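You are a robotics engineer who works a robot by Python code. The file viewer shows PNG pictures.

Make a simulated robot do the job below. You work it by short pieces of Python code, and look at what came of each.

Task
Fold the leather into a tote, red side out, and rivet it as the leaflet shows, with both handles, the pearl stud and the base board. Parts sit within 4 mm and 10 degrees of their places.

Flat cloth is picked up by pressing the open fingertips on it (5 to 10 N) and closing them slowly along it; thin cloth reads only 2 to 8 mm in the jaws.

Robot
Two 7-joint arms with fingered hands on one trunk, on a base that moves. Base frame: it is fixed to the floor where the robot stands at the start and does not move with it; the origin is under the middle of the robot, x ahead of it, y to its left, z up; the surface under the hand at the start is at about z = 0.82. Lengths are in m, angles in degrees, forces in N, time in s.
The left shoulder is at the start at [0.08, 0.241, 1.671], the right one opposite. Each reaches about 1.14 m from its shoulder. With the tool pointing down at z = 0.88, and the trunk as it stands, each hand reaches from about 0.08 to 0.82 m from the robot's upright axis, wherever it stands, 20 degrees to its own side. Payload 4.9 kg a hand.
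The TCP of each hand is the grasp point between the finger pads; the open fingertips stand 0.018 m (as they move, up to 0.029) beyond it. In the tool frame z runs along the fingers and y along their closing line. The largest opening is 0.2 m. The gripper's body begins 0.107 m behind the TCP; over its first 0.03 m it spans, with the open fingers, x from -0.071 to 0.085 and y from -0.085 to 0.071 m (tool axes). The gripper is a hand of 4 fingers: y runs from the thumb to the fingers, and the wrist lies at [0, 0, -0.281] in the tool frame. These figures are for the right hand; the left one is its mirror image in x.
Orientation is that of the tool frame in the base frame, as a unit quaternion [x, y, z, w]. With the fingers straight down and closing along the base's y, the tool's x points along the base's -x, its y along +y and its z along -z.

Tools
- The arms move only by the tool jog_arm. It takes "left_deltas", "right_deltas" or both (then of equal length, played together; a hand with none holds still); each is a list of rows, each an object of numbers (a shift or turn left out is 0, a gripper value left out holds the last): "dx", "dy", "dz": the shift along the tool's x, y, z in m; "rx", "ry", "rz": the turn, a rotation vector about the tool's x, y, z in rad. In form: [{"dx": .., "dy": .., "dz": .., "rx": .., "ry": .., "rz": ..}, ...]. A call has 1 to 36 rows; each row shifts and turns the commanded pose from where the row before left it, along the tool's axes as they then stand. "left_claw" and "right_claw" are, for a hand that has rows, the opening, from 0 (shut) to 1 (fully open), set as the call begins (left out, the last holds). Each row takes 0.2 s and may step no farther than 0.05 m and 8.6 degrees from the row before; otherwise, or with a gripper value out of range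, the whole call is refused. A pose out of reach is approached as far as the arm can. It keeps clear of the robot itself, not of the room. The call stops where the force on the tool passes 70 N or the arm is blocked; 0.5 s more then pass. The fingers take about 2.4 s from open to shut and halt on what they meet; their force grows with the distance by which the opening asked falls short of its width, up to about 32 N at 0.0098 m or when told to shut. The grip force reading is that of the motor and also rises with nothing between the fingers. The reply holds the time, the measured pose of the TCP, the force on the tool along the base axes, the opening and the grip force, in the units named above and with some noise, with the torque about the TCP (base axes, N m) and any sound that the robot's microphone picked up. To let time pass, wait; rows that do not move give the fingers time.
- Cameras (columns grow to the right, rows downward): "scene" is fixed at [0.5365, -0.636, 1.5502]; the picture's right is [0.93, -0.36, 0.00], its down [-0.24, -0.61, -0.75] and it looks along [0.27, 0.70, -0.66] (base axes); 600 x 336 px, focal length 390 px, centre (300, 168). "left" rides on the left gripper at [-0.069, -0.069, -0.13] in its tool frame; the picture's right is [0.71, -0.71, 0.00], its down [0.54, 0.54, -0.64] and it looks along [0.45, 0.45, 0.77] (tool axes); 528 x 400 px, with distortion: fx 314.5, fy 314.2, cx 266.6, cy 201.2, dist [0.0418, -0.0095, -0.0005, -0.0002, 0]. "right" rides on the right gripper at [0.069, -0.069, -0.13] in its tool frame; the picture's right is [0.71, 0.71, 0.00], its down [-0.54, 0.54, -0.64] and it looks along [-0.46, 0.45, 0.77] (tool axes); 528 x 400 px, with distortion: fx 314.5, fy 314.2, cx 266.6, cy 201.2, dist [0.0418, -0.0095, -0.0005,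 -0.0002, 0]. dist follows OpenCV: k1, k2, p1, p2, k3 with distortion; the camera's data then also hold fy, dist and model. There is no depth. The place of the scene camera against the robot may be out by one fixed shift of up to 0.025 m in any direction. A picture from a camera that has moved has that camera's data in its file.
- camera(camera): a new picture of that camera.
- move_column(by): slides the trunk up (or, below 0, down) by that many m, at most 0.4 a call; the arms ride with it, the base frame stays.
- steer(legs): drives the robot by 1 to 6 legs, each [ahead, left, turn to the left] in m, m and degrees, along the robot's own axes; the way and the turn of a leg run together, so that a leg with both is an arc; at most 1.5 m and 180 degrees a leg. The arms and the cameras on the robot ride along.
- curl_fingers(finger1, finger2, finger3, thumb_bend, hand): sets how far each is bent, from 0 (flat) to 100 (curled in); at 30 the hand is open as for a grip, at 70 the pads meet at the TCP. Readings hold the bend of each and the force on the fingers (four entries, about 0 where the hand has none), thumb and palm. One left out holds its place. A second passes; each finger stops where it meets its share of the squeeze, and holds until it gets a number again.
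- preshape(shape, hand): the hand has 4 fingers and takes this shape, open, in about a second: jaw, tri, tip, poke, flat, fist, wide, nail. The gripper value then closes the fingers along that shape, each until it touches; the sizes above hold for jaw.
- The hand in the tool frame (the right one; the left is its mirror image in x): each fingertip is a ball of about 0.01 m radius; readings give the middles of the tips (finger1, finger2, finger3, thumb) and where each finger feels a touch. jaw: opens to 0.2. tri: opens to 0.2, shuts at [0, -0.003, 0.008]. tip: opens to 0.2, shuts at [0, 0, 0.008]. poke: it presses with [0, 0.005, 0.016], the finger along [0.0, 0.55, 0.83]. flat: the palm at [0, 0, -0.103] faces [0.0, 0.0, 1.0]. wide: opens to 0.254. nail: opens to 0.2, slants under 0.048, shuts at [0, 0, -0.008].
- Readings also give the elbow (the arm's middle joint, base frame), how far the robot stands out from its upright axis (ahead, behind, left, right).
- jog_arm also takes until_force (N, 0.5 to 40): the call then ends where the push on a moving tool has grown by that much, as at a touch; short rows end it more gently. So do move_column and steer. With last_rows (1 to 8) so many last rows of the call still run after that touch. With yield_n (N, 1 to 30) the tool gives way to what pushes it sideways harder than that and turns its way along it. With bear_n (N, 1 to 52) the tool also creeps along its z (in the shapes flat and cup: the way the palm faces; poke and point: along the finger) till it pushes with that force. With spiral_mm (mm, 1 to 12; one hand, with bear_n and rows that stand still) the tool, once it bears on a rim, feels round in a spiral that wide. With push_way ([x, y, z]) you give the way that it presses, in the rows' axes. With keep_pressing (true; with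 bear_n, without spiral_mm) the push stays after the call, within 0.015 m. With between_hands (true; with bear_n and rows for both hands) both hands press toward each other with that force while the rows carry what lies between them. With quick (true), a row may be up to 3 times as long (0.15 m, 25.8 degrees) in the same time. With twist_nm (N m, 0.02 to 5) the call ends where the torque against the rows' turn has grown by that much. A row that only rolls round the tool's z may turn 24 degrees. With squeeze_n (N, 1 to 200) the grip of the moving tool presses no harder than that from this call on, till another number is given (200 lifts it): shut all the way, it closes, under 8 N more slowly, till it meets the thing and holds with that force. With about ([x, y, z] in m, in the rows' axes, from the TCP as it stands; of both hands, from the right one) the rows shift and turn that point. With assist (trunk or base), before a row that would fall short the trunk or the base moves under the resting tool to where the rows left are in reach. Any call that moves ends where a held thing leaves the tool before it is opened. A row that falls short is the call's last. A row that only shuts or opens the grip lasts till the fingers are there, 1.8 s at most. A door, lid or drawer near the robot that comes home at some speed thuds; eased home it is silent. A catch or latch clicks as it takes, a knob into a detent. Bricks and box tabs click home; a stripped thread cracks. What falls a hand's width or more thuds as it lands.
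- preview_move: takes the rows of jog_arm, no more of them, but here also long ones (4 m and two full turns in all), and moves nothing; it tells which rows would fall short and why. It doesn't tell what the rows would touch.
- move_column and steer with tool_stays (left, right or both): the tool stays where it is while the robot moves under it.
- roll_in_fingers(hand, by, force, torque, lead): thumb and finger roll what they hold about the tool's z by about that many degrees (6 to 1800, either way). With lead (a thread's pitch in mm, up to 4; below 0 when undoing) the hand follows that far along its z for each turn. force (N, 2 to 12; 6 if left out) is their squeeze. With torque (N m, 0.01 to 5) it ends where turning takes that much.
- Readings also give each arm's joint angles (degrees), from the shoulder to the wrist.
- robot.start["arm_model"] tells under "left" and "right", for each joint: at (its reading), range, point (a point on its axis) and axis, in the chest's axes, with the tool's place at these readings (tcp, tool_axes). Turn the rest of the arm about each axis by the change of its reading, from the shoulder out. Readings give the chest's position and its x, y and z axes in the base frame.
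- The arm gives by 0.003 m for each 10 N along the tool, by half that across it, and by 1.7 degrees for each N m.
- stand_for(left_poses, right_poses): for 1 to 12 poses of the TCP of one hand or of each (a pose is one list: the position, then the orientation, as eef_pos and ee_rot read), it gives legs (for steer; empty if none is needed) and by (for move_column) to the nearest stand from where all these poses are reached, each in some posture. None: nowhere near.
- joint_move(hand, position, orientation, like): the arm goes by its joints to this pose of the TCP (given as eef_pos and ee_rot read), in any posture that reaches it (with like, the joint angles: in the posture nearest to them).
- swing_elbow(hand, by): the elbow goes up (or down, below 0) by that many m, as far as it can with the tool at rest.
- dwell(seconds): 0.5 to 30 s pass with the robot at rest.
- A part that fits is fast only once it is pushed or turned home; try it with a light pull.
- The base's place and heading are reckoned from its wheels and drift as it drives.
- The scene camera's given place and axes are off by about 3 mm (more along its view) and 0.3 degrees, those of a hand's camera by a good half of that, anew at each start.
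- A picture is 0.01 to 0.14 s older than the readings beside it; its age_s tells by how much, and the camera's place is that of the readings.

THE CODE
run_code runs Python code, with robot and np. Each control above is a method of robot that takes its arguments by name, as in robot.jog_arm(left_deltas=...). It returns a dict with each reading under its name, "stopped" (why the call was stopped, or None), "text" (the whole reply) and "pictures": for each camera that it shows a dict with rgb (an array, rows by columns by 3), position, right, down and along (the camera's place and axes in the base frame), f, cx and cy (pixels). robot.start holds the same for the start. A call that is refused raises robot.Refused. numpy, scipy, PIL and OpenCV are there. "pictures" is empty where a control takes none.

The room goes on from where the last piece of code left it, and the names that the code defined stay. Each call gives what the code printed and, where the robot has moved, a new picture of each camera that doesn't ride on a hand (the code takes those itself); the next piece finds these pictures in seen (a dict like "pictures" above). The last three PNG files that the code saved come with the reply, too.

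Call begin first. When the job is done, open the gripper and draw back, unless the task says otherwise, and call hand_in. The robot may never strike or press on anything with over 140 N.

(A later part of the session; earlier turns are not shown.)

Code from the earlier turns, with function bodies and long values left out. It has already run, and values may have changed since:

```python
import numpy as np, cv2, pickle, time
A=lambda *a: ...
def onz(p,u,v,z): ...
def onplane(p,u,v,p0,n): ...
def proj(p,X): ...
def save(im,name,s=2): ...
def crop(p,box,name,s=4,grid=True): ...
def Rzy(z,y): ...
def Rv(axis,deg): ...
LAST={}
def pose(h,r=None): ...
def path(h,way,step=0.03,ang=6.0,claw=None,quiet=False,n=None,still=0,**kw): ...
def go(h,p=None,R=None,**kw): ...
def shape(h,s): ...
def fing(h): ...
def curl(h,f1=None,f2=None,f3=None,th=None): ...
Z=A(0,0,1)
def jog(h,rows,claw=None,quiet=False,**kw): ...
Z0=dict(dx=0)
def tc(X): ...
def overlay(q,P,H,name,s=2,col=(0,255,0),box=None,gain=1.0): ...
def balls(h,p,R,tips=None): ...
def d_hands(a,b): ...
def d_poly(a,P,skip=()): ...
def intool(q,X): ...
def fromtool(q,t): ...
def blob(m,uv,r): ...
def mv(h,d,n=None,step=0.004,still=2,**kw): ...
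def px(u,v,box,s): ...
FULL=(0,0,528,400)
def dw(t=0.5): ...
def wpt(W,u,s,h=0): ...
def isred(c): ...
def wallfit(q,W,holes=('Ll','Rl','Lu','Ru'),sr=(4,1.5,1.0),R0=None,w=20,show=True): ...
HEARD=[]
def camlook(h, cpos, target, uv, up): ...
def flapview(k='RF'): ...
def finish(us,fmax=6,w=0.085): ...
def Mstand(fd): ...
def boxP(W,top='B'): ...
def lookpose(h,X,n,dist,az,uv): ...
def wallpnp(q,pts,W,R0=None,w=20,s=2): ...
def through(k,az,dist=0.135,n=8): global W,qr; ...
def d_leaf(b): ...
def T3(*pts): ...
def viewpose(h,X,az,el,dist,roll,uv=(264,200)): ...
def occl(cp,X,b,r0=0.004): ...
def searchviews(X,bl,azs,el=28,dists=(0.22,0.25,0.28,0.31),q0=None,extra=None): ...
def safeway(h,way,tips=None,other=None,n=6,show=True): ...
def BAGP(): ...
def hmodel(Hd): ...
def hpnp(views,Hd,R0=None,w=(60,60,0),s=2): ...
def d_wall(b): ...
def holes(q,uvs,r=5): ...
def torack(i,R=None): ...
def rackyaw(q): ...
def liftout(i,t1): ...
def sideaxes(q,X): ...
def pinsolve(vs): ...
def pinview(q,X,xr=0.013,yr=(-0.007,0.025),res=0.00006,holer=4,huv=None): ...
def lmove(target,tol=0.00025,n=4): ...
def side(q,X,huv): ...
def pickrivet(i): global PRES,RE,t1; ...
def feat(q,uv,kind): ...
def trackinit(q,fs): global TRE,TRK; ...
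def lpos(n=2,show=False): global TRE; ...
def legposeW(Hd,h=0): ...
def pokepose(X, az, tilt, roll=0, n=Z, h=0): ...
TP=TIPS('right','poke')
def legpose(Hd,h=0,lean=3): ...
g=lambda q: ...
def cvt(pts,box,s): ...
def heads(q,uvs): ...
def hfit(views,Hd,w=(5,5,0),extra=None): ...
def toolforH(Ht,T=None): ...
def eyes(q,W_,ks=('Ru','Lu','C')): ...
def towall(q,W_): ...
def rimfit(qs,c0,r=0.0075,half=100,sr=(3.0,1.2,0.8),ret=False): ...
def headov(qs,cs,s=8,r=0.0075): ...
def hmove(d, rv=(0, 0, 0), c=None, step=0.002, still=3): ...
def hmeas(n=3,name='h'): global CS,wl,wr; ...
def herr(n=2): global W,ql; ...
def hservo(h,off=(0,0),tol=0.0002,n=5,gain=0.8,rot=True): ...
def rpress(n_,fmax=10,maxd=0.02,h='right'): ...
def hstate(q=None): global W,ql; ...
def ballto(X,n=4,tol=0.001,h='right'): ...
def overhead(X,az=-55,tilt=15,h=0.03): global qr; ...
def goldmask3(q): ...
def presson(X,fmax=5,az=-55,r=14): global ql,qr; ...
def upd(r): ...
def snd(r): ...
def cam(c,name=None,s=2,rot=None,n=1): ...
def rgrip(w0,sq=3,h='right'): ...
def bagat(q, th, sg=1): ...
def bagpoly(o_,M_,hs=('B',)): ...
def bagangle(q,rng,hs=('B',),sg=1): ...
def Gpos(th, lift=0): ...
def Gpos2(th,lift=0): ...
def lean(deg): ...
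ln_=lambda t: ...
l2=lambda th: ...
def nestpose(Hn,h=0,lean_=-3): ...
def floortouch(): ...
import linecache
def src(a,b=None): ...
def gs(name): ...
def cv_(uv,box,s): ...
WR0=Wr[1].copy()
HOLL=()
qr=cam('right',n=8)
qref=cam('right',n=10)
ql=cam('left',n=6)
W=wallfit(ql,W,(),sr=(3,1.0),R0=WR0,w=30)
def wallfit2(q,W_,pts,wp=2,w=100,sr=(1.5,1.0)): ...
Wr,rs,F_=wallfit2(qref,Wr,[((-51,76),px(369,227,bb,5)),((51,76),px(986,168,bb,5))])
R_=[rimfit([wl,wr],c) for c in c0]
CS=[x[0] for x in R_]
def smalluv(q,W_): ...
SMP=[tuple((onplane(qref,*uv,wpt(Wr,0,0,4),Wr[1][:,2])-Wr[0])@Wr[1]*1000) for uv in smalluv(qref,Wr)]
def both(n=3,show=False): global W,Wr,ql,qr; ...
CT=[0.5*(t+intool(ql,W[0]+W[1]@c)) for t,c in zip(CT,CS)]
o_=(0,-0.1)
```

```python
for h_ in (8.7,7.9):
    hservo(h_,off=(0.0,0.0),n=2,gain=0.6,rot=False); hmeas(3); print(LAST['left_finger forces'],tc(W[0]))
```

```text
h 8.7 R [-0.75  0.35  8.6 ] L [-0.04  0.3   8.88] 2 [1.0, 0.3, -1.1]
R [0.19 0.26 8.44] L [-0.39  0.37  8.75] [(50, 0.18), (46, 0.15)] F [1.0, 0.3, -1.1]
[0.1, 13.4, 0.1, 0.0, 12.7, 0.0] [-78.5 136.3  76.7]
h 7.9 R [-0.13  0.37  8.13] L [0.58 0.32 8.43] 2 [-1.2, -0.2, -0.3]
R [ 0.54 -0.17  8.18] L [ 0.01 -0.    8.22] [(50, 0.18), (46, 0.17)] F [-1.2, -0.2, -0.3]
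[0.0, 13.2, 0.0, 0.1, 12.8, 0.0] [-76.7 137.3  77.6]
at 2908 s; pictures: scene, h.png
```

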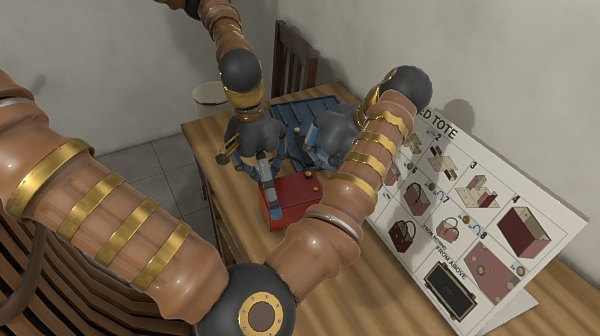

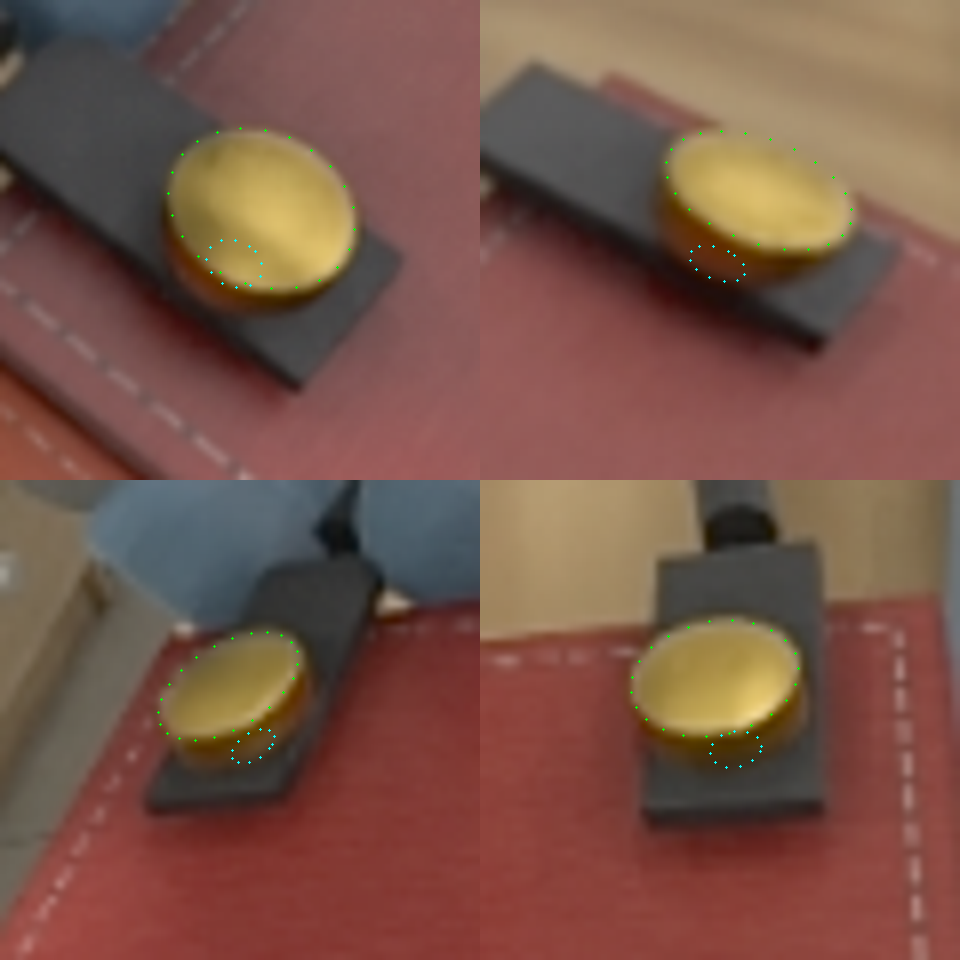

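```python
hmove(A(0,0,-0.0006),step=0.001); hmeas(3)
XL=wpt(Wr,51,76,8.5); PP=pokepose(XL,-38,35,0,W[1][:,2],0.05)
p0,R0=pose('right'); pm=A(0.77,-0.16,1.06); Rm1=Rzy(A(-0.2,0.35,-0.9),R0[:,1])
for sg in (1,-1):
    Rm2=Rv(Rm1[:,2],sg*80)@Rm1; way=[(pm,Rm1),(pm,Rm2),(pm,PP[1]),(PP[0]+A(0.01,-0.04,0.03),PP[1]),PP]; r=safeway('right',way,tips=TP)
    if r[0]<1 and min(r[1:])>15: break
else: print('no way')
b=balls('right',*pokepose(XL,-38,35,0,W[1][:,2],0),TP); print(sg,XL,d_hands(b,balls('left',*pose('left'))),d_leaf(b),d_poly(b,BAGP(),skip=('th.tip','th.2')))
```

```text
R [0.78 0.2  7.35] L [0.3  0.04 8.07] [(50, 0.22), (46, 0.19)] F [-0.4, -0.1, 0.1]
ik,table,bag,leaf,hands [  0. 133.  57.  84.  24.] [  36.   58.  -79.   87.   92. -100.   89.]
1 [0.8055 0.0139 0.9115] (30, 'th.0', 'f2.0') 59 (28, 'f2.1', 'F')
at 2909 s; pictures: scene, h.png
```

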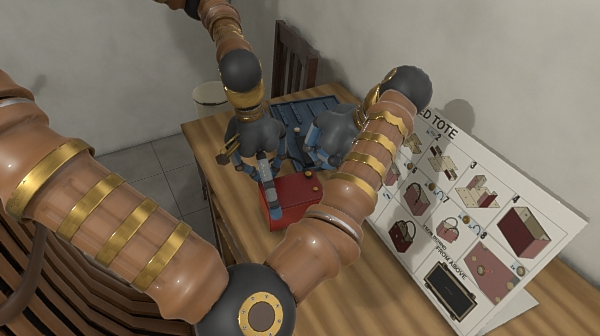

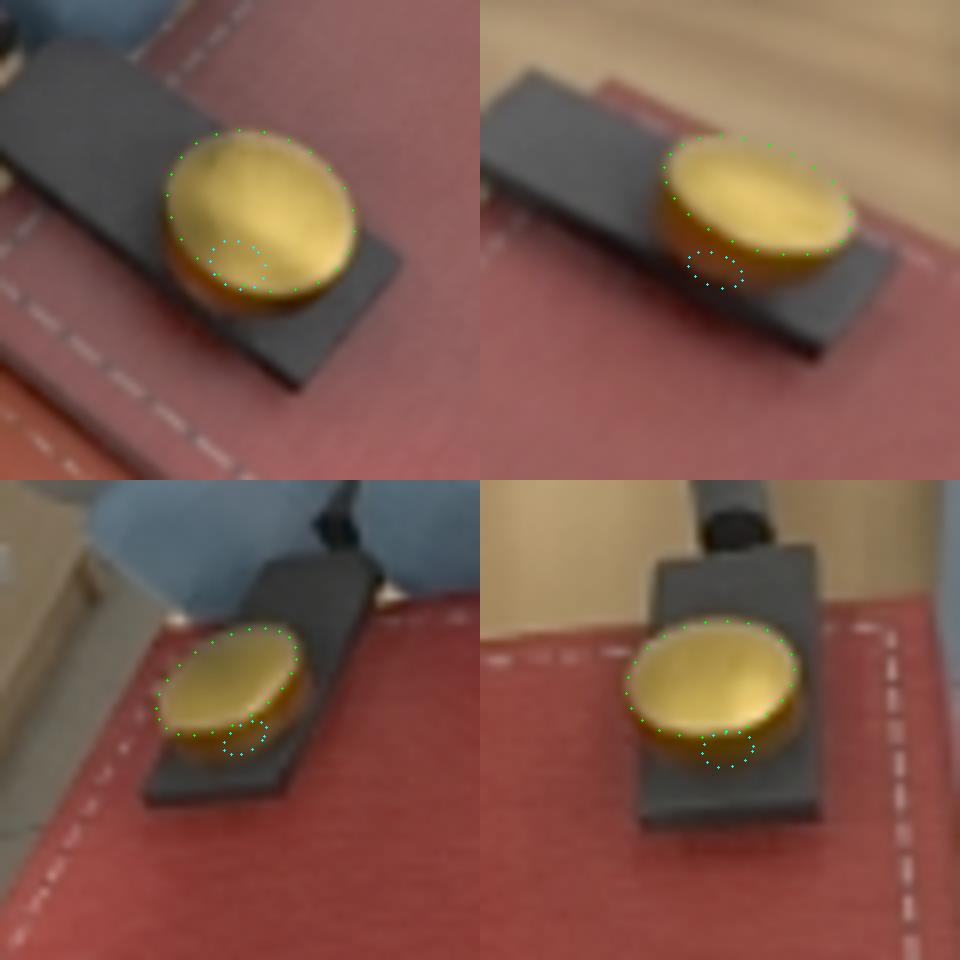

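```python
path('right',way[:3],step=0.02,ang=6); print(np.round(np.array(herr())*1000,2)); shape('right','poke'); fing('right'); path('right',way[3:],step=0.012,ang=5,still=3); print(LAST['right_joint angles'])
print(np.round(np.array(herr())*1000,2)); PK=A(LAST['right_fingertips'][3]); print(PK)
qr=cam('right',n=3); overlay(qr,{},{'b':fromtool(qr,PK),'x':XL},'r',2); ql=cam('left','l',2,n=3)
```

```text
right t 2917.9 p [ 0.7686 -0.1592  1.0615] z [-0.456  0.35  -0.818] y [ 0.645 -0.504 -0.575] F [-0.1, -0.8, -0.1] w 0.0001 gf 0.1 stop: None
[[0.24 0.65 7.43]
 [0.94 0.74 7.73]]
right poke w 0.0001 gf 0.1 bend [76.0, 74.0, 75.0, 83.0] tips [[0.0328, 0.0002, -0.0381], [0.0003, 0.0329, -0.0335], [-0.0333, -0.0002, -0.0378], [0.0, 0.0037, 0.0056]] ff [0.0, 0.0, 0.0, 0.0, 0.0, 0.1]
right t 2924.2 p [0.8087 0.0053 0.9788] z [-0.45   0.358 -0.818] y [ 0.645 -0.504 -0.575] F [-0.7, -0.3, -0.1] w 0.0001 gf 0.1 stop: None
[38.3, 70.0, -93.7, 89.2, 104.9, -86.6, 87.7]
[[0.18 1.02 7.41]
 [0.88 1.18 7.66]]
[-0.0002  0.0004  0.0081]
at 2924 s; pictures: scene, r.png, l.png
```

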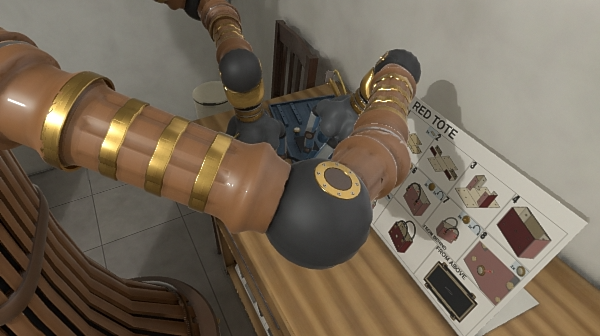

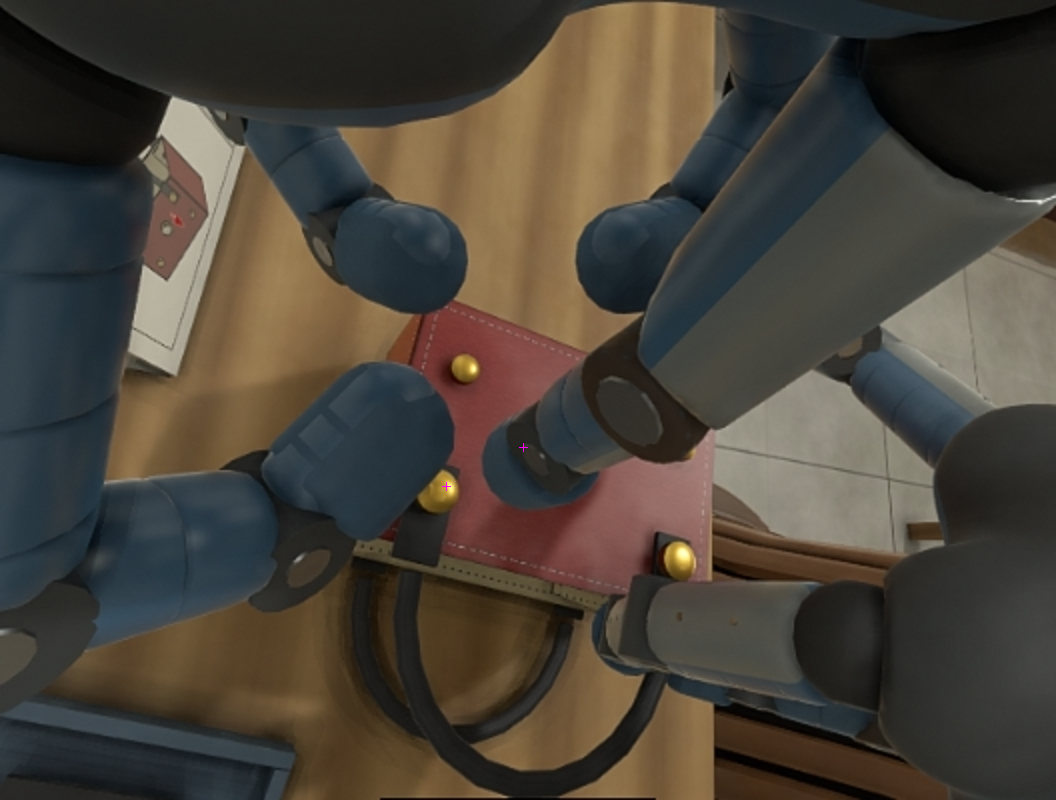

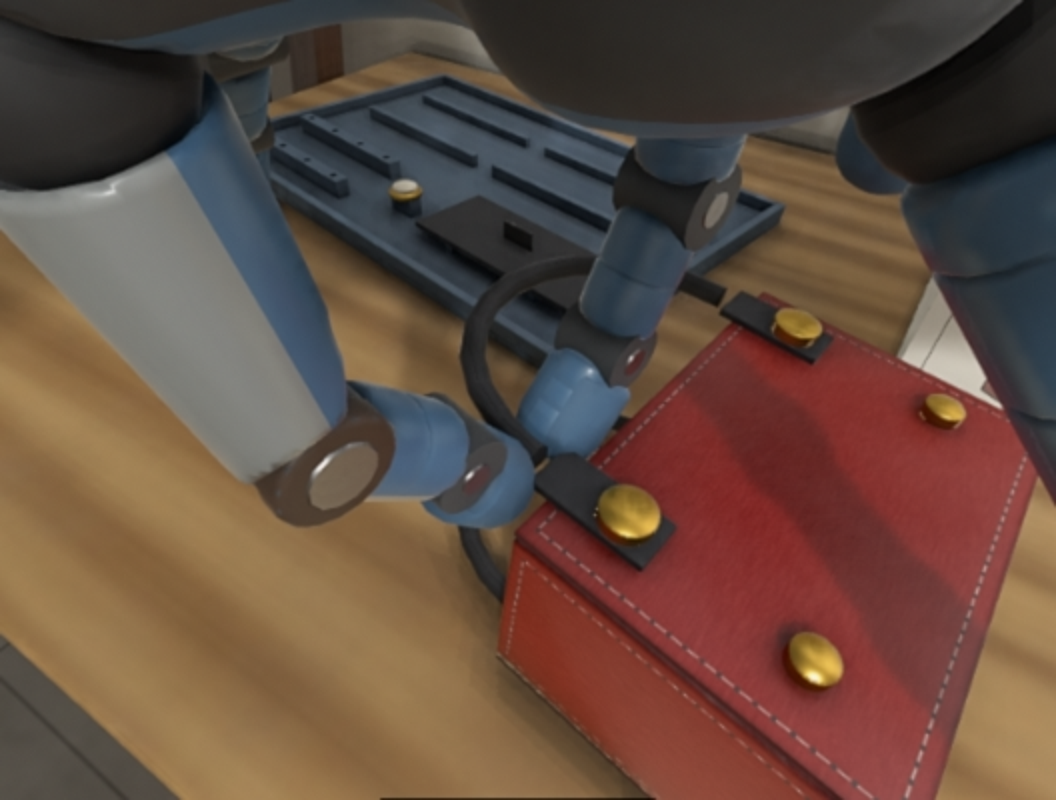

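```python
hservo(7.6,off=(0.1,0.1),n=2,gain=0.6,rot=False,tol=0.0004)
qr=cam('right',n=3); Xh=onz(qr,*px(438,490,FULL,2),XL[2]-0.001); print(Xh,XL,wpt(W,51,76,8.5)); XL=Xh+Z*0.001; nW=W[1][:,2]
PP=pokepose(XL,-38,35,0,nW,0.012); b=balls('right',*PP); print(d_hands(b,balls('left',*pose('left'))),d_poly(b,BAGP(),skip=('th.tip','th.2')))
go('right',*PP,step=0.006,still=3,until_force=3); ballto(XL+nW*0.018)
qr=cam('right',n=3); ql=cam('left',n=3); Xb=fromtool(qr,PK); overlay(qr,{},{'b':Xb,'x':XL},'r',2); overlay(ql,{},{'b':Xb+wpt(W,51,76,8.5)-XL,'x':wpt(W,51,76,8.5)},'l',5,box=(330,90,470,210)); print(np.round(np.array(herr())*1000,2))
```

```text
h 7.6 R [-0.87 -0.15  7.03] L [-0.16 -0.    7.31] 2 [0.7, 0.8, -0.2]
[0.8093 0.0166 0.9105] [0.8055 0.0139 0.9115] [0.8069 0.0139 0.9122]
(35, 'th.0', 'f2.0') (37, 'f2.1', 'F')
right t 2928.3 p [0.8125 0.0123 0.9392] z [-0.455  0.351 -0.818] y [ 0.643 -0.506 -0.575] F [0.8, 0.7, 0.5] w 0.0001 gf 0.2 stop: None
ball err [ 0.6  0.7 -0.1] 1 [36.3, 67.9, -95.6, 85.0, 103.3, -84.9, 85.2]
[[-0.62 -0.15  7.21]
 [ 0.08  0.01  7.49]]
at 2929 s; pictures: scene, r.png, l.png
```

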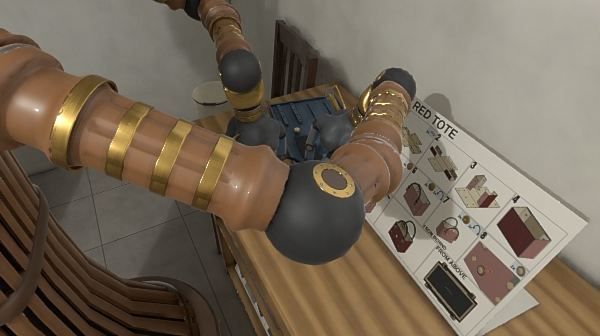

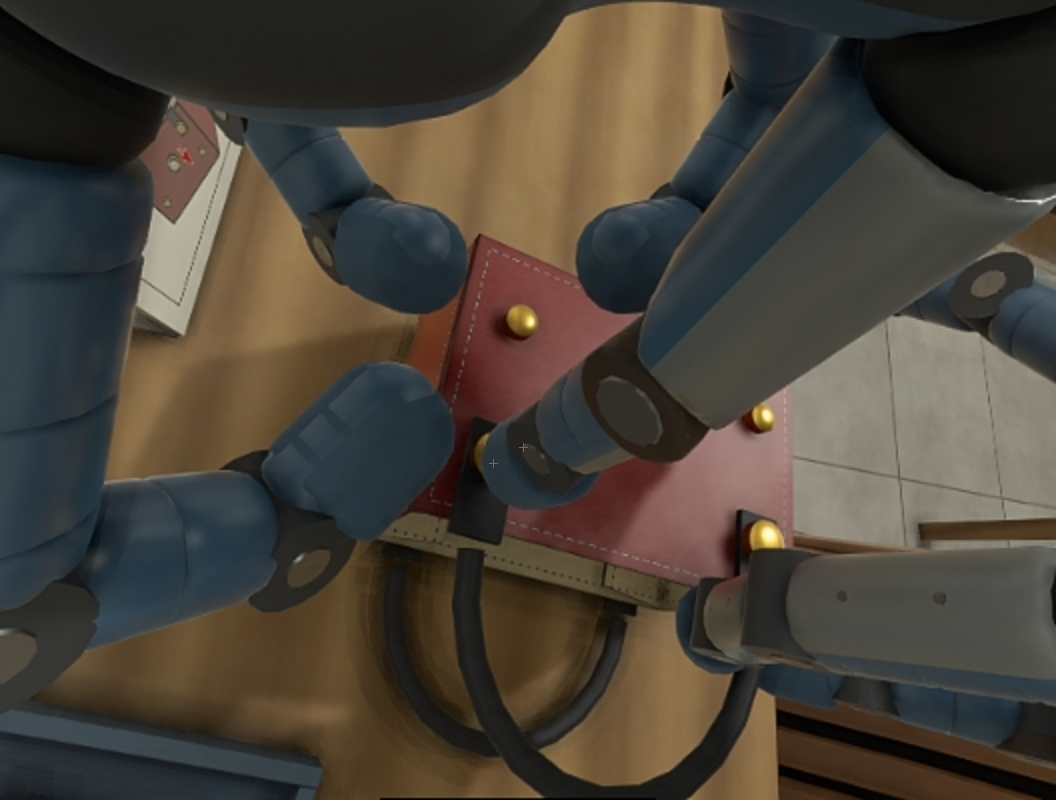

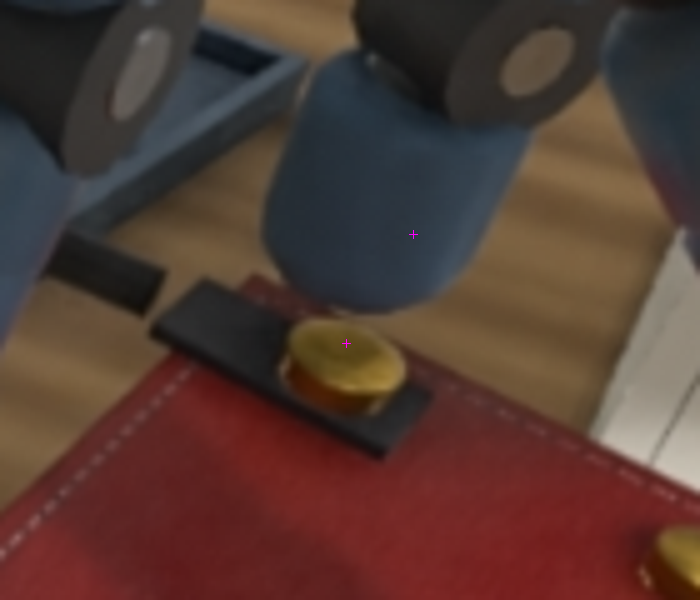

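```python
mv('right',-W[1][:,1]*0.0038+W[1][:,0]*0.0012,step=0.002,still=3,quiet=True)
print(rpress(nW,fmax=5.0,maxd=0.016)); ql=cam('left',n=3); crop(ql,(250,100,500,330),'l',4); print(HEARD[-2:])
```

```text
9.0 [ 0.2 -0.6  2. ] [0.0, 0.0, 0.1, 0.0, 0.8, 0.1] L [0.2, -1.1, -0.9]
10.0 [ 1.5 -0.9  0.9] [0.0, 0.1, 0.0, 0.0, 1.0, 0.1] L [0.9, -0.3, 0.7]
10.7 [ 1.8 -1.3  3.5] [0.0, 0.0, 0.1, 0.1, 2.5, 0.1] L [0.7, 0.4, -0.6]
   >>> 2942.3 heard: snap
11.4 [ 0.5 -1.1  6.5] [0.0, 0.0, 0.1, 0.0, 5.3, 0.1] L [-0.1, 1.3, 0.0]
True
[(2417.3, 'heard: snap'), (2942.3, 'heard: snap')]
at 2942 s; pictures: scene, l.png
```

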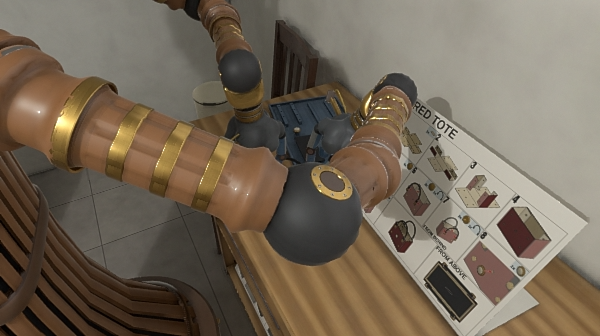

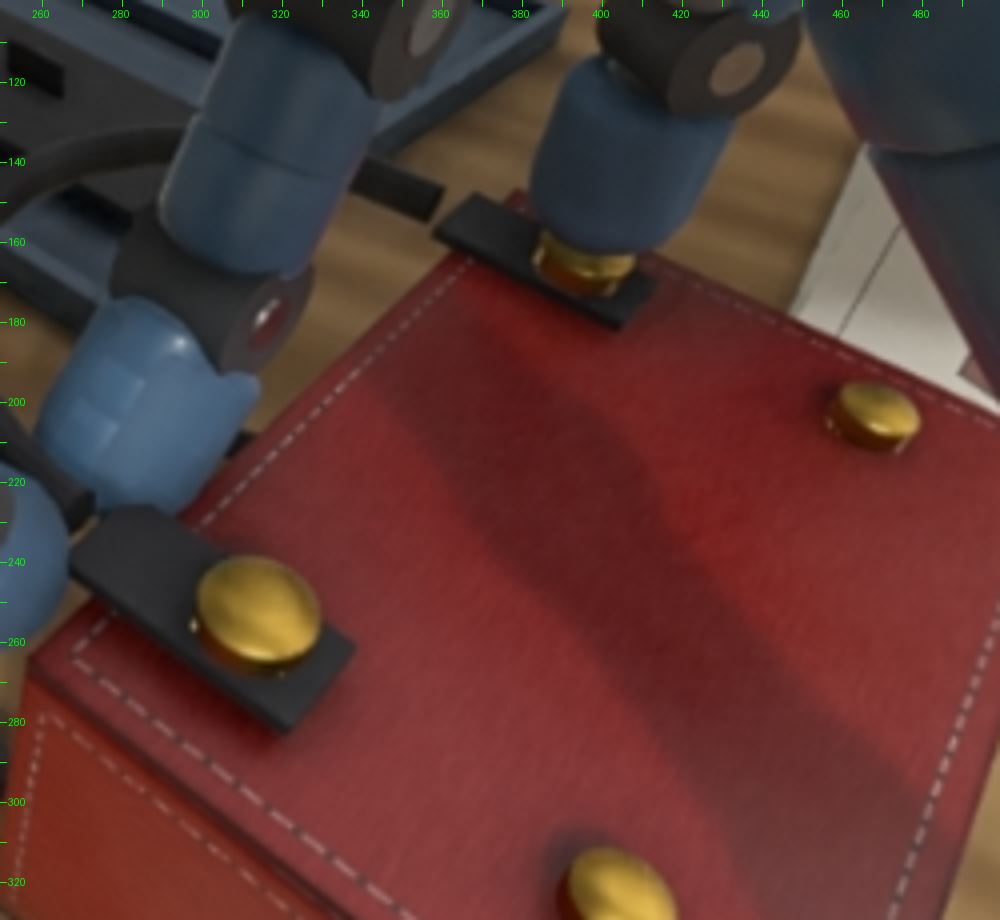

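```python
mv('right',nW*0.0007,n=1,still=3,quiet=True); print(LAST['right_finger forces'])
jog('left',[Z0]*2,squeeze_n=3,quiet=True); dw(0.5); curl('left',0,65,0,65); fing('left'); q1=cam('left',n=2)
if LAST['left_finger forces'][1]+LAST['left_finger forces'][4]>0.6: curl('left',0,63,0,63); fing('left')
mv('left',Z*0.03+A(0,0.004,0),step=0.004,quiet=True); ql=cam('left','l',2,n=3); print(LAST['right_finger forces'],HEARD[-2:]); save(g(q1),'h',3)
```

```text
[0.0, 0.0, 0.0, 0.0, 3.5, 0.1]
left fingers w 0.1271 gf 0.0 bend [2.0, 67.0, 4.0, 67.0] tips [[-0.1407, 0.0001, -0.0104], [-0.0004, 0.0152, 0.0091], [0.1402, 0.0, -0.0099], [0.0, -0.0173, 0.0084]] ff [0.1, 0.1, 0.0, 0.0, 0.1, 0.0]
[0.0, 0.1, 0.0, 0.0, 2.6, 0.0] [(2417.3, 'heard: snap'), (2942.3, 'heard: snap')]
at 2949 s; pictures: scene, l.png, h.png
```

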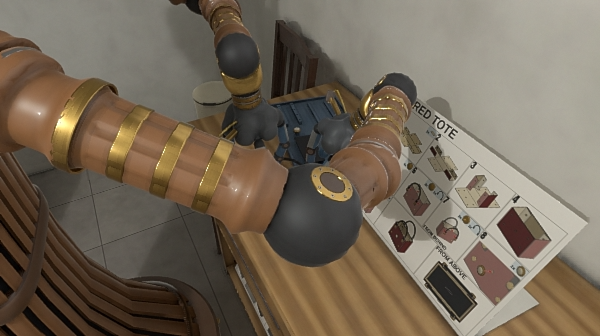

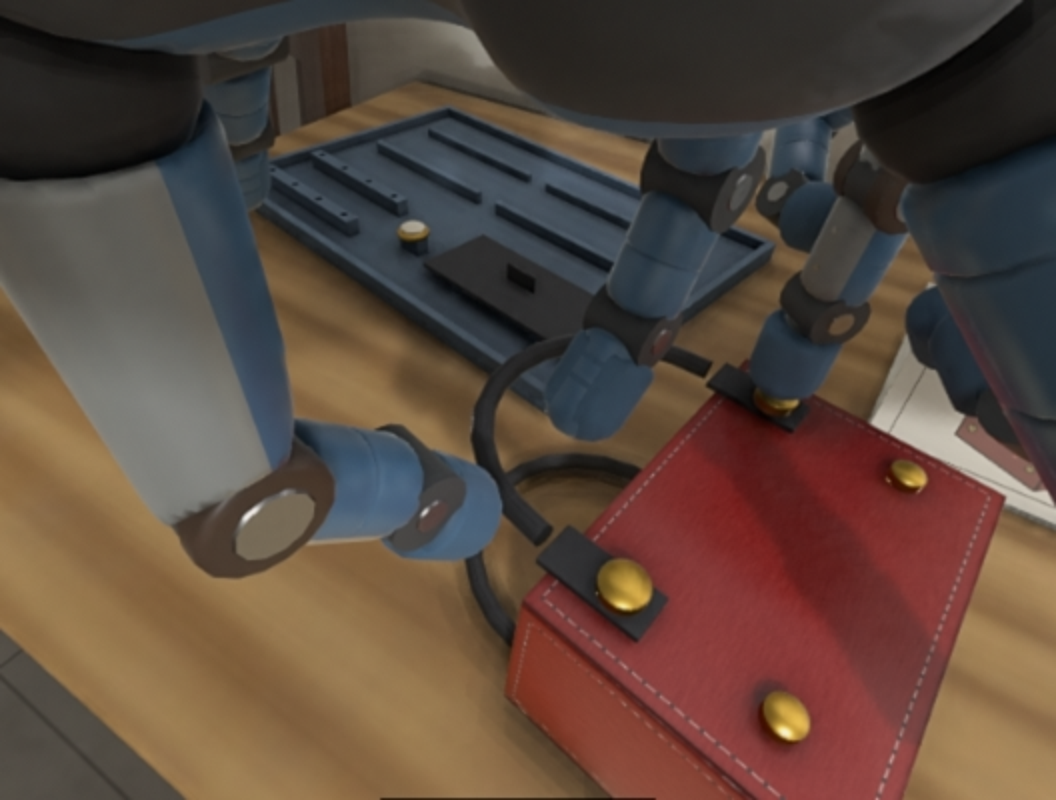

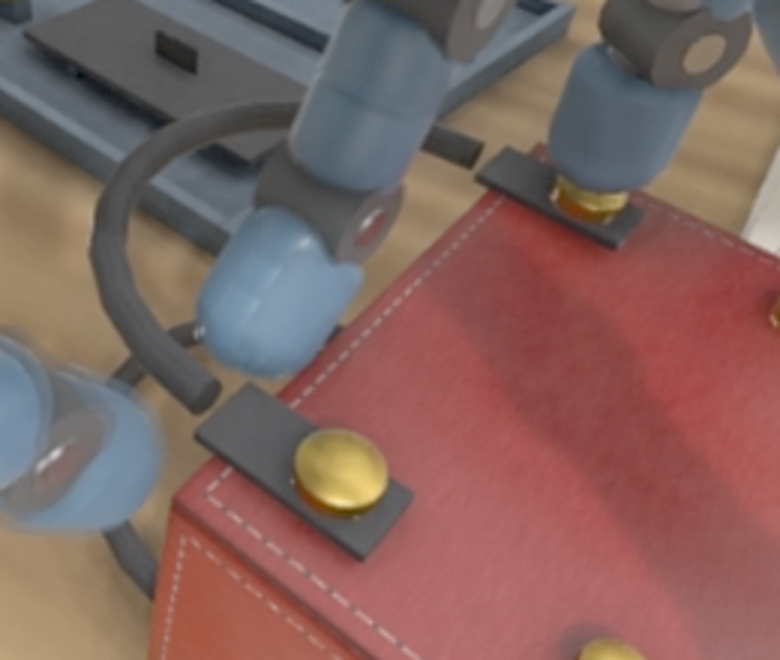

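```python
for i in range(9):
    mv('right',nW*0.0007,n=1,still=2,quiet=True)
print(LAST['right_finger forces'],HEARD[-2:])
ql=cam('left',n=4); W=wallfit(ql,W,(),sr=(4,2,1.0),R0=WR0,w=10); crop(ql,(230,160,500,400),'l2',4)
mv('right',Z*0.04,step=0.01,quiet=True)
p0,R0=pose('left'); pW=A(0.69,0.23,0.98); RW=Rzy(A(0.1,-0.25,-1),A(0.5,-0.87,0)); way=[(p0+A(-0.01,0.04,0.04),R0),(pW,RW)]; r=safeway('left',way); assert r[0]<1 and r[4]>15
path('left',way,step=0.02,ang=6,still=2)
XR=wpt(W,-51,76,8.5)+(XL-wpt(W,51,76,8.5))*[0.5,0.5,1]; print(XR); nW=W[1][:,2]
overhead(XR+A(0.012,-0.012,0)); overlay(qr,{},{'b':fromtool(qr,PK),'x':XR},'r',2); ql=cam('left','l',2,n=3)
```

```text
[0.0, 0.0, 0.0, 0.1, 0.1, 0.0] [(2417.3, 'heard: snap'), (2942.3, 'heard: snap')]
wall [-78.  136.6  75.1] n [ 0.001 -0.069  0.998] segs 37 holes [] med 0.02 p90 0.05
ik,table,bag,leaf,hands [  0. 111.  36. 220.  34.] [  62.   81. -111.  136.   66.  -67.   18.]
left t 2962.3 p [0.6915 0.2301 0.983 ] z [ 0.096 -0.241 -0.966] y [ 0.49  -0.833  0.257] F [-0.1, -0.1, 0.7] w 0.1282 gf 0.2 stop: None
[0.7066 0.0171 0.9117]
at 2965 s; pictures: scene, l2.png, r.png, l.png
```

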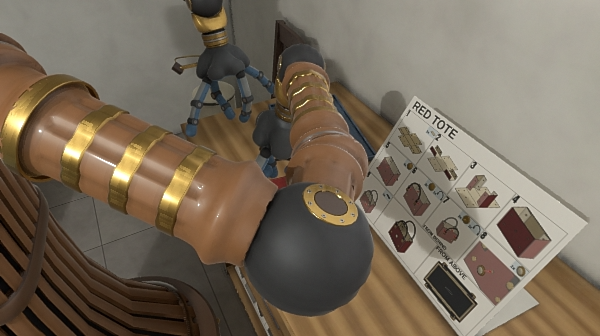

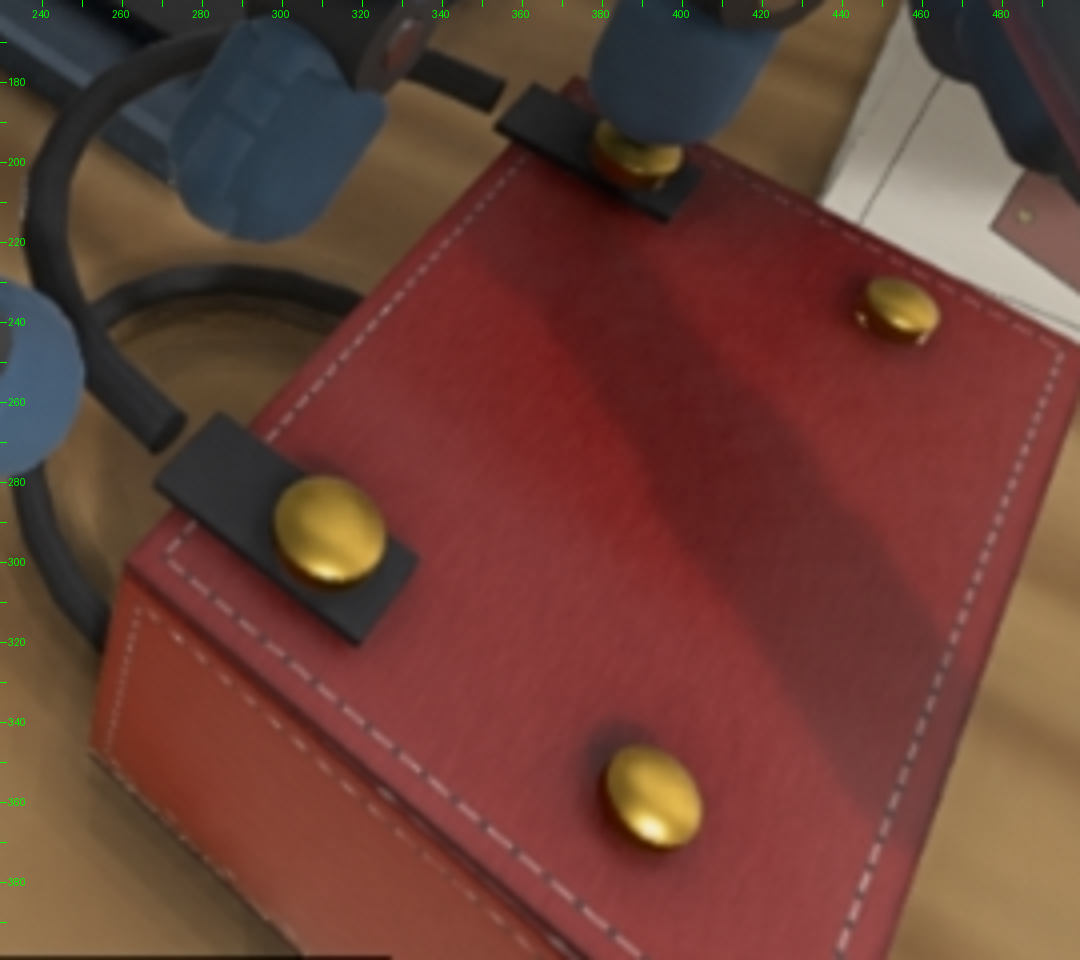

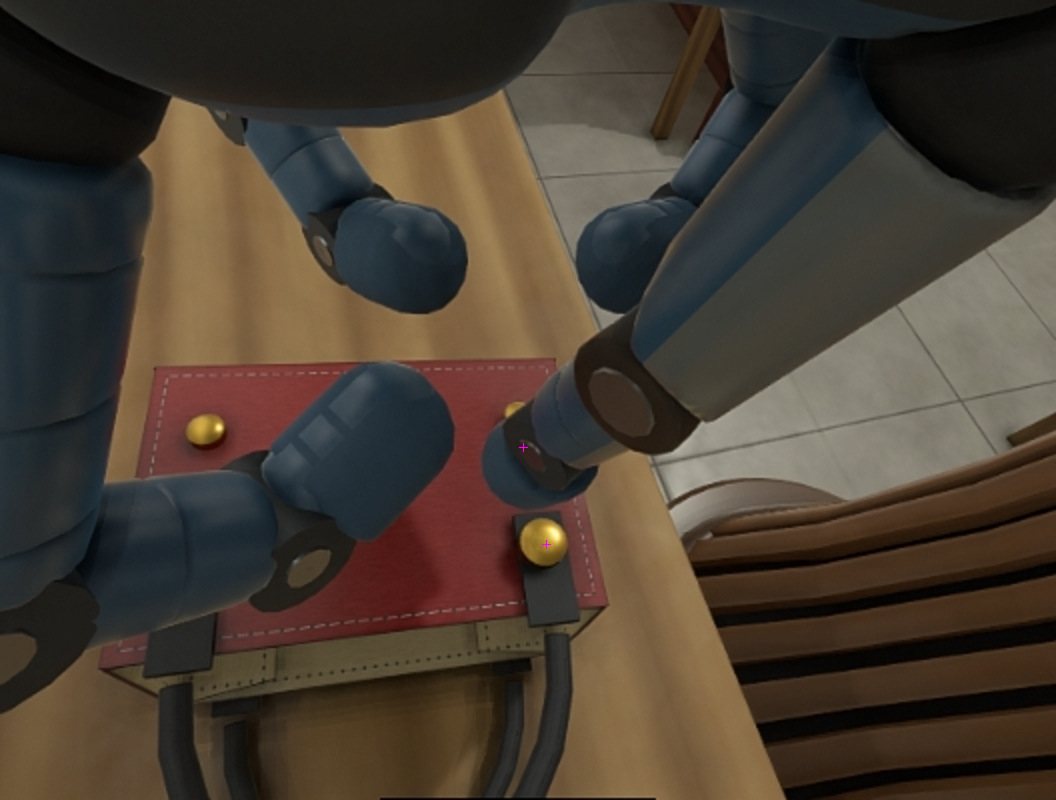

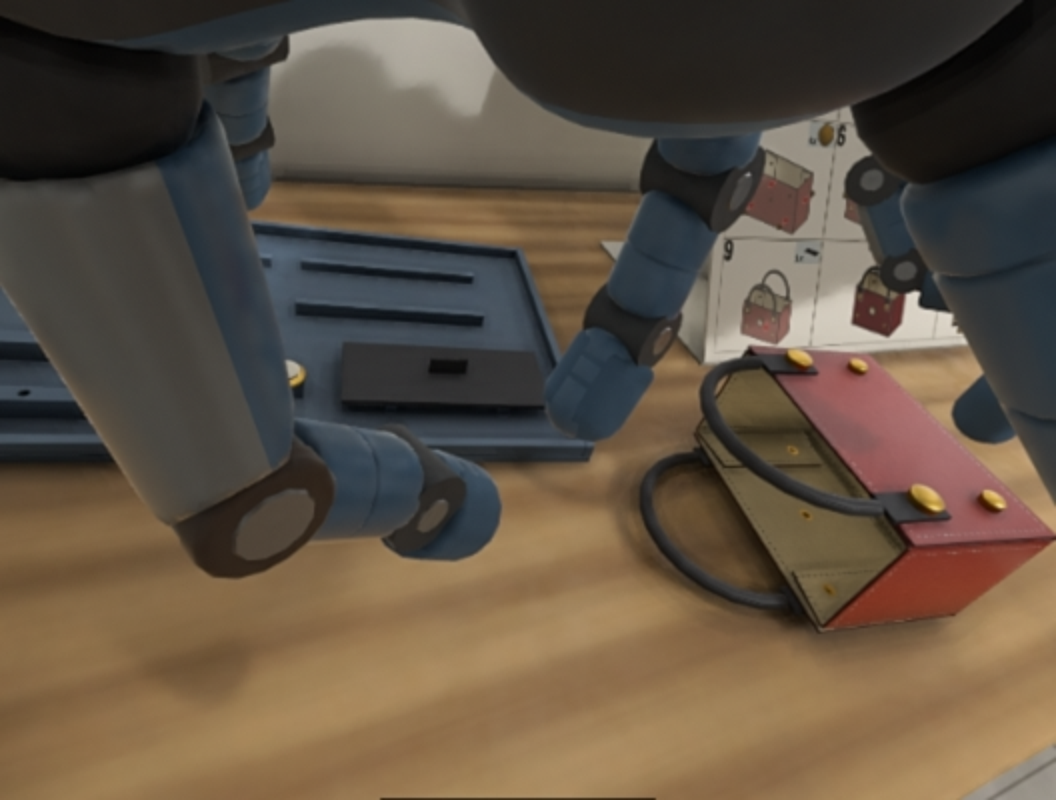

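```python
c,ar=blob(goldmask3(qr),proj(qr,XR),14); X2=onz(qr,*c,XR[2]-0.001)+Z*0.001; print(X2-XR,ar); X2=X2-W[1][:,1]*0.002+W[1][:,0]*0.001
ballto(X2+nW*0.025,tol=0.002); ballto(X2+nW*0.014); ok=rpress(nW,fmax=4.8,maxd=0.014); ql=cam('left',n=3); print(ok,HEARD[-2:]); crop(ql,(300,130,528,330),'l',4)
```

```text
[ 0.0004 -0.0011  0.    ] 465.18419220648406
ball err [-0.1  0.6  0.3] 1 [45.7, 72.9, -105.2, 119.6, 78.9, -75.8, 129.7]
ball err [-0.4  0.5 -0.3] 1 [45.5, 72.2, -105.9, 118.9, 78.0, -75.4, 129.4]
5.0 [-0.4  1.   1.3] [0.1, 0.0, 0.0, 0.1, 1.4, 0.0] L [-0.3, -0.8, 0.9]
5.7 [0.1 0.5 1.7] [0.0, 0.0, 0.0, 0.0, 1.5, 0.1] L [-1.1, 0.3, 0.0]
   >>> 2977.1 heard: snap
6.4 [0.5 0.7 5.6] [0.0, 0.0, 0.0, 0.0, 5.6, 0.1] L [0.6, 0.1, 0.0]
True [(2942.3, 'heard: snap'), (2977.1, 'heard: snap')]
at 2978 s; pictures: scene, l.png
```

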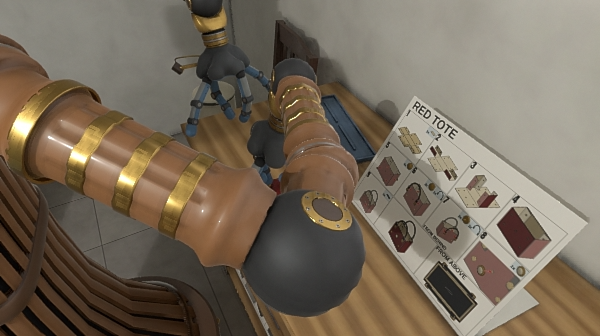

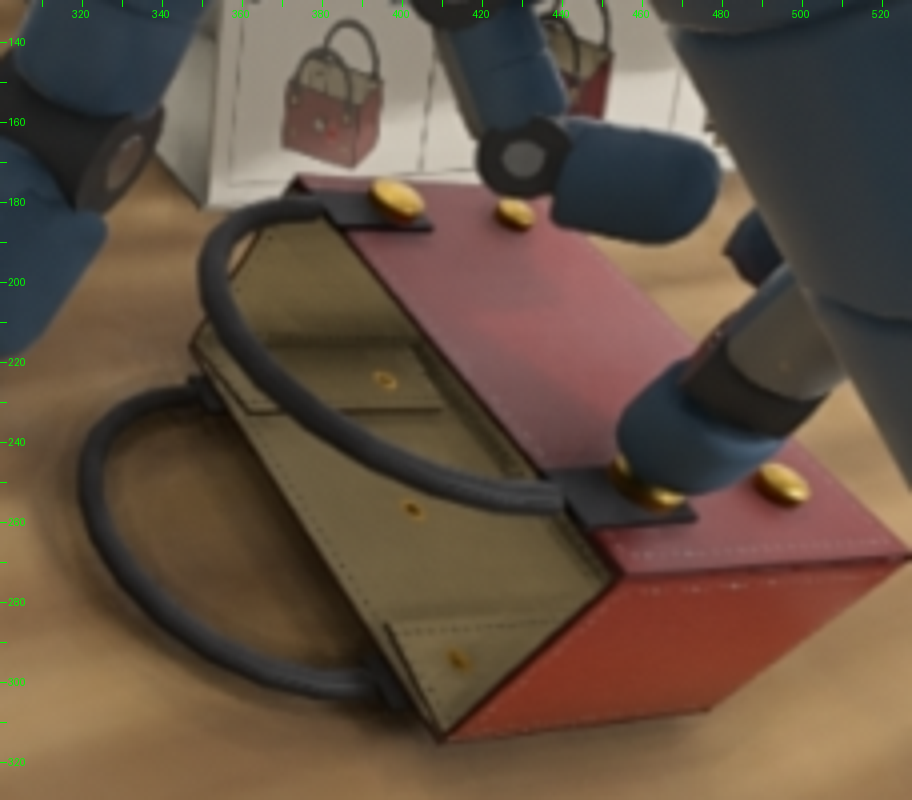

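```python
mv('right',nW*0.004,step=0.001,quiet=True); mv('right',nW*0.04,step=0.006,quiet=True); print(HEARD[-2:])
ks=sorted([k for k in linecache.cache if str(k).startswith('code')],key=lambda k:int(k[4:]))
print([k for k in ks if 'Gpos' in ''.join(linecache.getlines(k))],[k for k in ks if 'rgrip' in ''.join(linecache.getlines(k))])
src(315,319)
```

```text
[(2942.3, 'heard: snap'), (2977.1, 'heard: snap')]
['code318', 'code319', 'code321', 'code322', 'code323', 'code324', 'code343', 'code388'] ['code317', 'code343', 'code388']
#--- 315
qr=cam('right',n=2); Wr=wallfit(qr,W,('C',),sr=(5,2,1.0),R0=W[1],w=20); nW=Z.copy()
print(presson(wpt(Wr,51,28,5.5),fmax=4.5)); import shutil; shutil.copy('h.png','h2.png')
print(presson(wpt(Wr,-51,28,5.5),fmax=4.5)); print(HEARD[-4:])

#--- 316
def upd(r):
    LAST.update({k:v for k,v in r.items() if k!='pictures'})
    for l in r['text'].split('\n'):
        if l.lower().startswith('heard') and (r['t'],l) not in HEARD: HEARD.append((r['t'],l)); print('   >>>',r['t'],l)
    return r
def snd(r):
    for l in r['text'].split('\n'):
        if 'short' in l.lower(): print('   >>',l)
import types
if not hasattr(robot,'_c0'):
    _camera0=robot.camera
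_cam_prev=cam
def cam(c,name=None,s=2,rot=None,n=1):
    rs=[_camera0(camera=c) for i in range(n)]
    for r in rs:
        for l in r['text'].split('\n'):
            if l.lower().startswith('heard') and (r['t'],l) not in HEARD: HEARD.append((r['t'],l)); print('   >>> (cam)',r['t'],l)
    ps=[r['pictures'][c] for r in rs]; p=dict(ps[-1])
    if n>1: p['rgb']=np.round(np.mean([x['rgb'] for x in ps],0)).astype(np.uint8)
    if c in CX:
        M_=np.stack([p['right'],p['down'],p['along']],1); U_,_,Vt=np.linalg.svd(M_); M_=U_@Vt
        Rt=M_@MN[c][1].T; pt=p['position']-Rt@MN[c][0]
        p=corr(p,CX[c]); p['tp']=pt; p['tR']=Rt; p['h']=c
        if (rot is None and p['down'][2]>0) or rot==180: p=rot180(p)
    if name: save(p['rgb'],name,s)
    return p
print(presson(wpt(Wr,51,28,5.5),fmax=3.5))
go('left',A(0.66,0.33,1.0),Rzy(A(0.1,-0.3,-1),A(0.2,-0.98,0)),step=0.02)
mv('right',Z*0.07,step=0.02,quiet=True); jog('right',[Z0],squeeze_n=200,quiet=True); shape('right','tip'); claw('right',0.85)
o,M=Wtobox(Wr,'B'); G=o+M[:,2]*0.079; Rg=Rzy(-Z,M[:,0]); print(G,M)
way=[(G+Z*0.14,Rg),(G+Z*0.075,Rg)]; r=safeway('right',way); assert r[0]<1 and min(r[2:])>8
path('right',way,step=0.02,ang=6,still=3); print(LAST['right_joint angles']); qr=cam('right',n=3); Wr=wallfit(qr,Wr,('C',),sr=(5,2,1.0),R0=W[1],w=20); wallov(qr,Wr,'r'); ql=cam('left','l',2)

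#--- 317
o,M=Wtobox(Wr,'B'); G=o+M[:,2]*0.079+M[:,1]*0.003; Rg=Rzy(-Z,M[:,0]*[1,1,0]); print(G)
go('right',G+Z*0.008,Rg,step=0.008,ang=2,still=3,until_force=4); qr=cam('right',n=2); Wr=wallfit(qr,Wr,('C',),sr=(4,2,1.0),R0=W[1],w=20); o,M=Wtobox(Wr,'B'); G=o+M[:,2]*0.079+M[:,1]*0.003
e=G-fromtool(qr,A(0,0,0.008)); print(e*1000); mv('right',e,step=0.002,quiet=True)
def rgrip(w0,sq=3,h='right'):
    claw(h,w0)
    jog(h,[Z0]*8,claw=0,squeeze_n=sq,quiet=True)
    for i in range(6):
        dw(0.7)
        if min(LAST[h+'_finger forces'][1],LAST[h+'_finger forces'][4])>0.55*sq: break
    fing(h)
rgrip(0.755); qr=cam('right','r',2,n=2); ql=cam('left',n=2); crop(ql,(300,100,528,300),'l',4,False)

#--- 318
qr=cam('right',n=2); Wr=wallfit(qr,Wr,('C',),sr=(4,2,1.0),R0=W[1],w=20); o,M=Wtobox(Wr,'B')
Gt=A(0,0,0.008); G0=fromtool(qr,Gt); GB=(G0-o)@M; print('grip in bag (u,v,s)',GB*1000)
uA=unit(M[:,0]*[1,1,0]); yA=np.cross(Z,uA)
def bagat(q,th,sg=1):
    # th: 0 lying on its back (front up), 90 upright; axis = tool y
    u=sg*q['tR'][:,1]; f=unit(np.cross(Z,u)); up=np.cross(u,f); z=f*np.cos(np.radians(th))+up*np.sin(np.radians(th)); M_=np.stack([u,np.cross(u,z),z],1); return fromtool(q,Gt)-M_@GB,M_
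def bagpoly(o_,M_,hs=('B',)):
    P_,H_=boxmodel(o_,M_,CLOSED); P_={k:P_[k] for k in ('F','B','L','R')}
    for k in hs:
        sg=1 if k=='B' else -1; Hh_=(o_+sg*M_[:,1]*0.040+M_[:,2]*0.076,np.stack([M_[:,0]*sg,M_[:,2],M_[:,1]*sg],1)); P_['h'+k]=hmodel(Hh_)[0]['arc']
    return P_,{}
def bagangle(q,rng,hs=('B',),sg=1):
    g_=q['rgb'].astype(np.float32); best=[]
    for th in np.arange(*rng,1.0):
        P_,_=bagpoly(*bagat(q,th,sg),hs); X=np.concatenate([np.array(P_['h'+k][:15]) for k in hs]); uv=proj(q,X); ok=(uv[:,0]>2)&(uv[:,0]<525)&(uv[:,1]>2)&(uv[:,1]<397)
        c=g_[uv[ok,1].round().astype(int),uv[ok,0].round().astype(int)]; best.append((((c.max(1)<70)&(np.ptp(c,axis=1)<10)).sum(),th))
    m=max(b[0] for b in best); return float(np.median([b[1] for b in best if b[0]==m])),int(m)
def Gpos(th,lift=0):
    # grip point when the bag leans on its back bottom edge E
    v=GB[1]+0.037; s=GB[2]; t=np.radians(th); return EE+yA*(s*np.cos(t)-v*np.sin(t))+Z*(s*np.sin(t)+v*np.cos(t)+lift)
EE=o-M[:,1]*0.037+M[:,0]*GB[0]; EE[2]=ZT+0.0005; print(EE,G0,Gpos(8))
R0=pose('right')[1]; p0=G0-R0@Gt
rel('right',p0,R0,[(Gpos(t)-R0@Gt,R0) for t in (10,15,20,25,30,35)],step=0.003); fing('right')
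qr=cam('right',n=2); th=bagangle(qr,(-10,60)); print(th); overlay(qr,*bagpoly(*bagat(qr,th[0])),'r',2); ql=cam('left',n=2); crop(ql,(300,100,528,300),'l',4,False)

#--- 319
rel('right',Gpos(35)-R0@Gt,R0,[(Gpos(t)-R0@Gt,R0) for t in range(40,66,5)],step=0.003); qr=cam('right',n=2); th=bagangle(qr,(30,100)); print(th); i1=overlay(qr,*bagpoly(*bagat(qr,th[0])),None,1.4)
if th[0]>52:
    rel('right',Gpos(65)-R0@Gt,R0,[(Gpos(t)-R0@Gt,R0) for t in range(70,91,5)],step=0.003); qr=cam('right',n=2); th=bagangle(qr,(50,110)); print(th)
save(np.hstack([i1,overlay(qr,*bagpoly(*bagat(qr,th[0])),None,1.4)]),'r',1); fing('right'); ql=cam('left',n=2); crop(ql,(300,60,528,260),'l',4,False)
at 2981 s; pictures: scene
```

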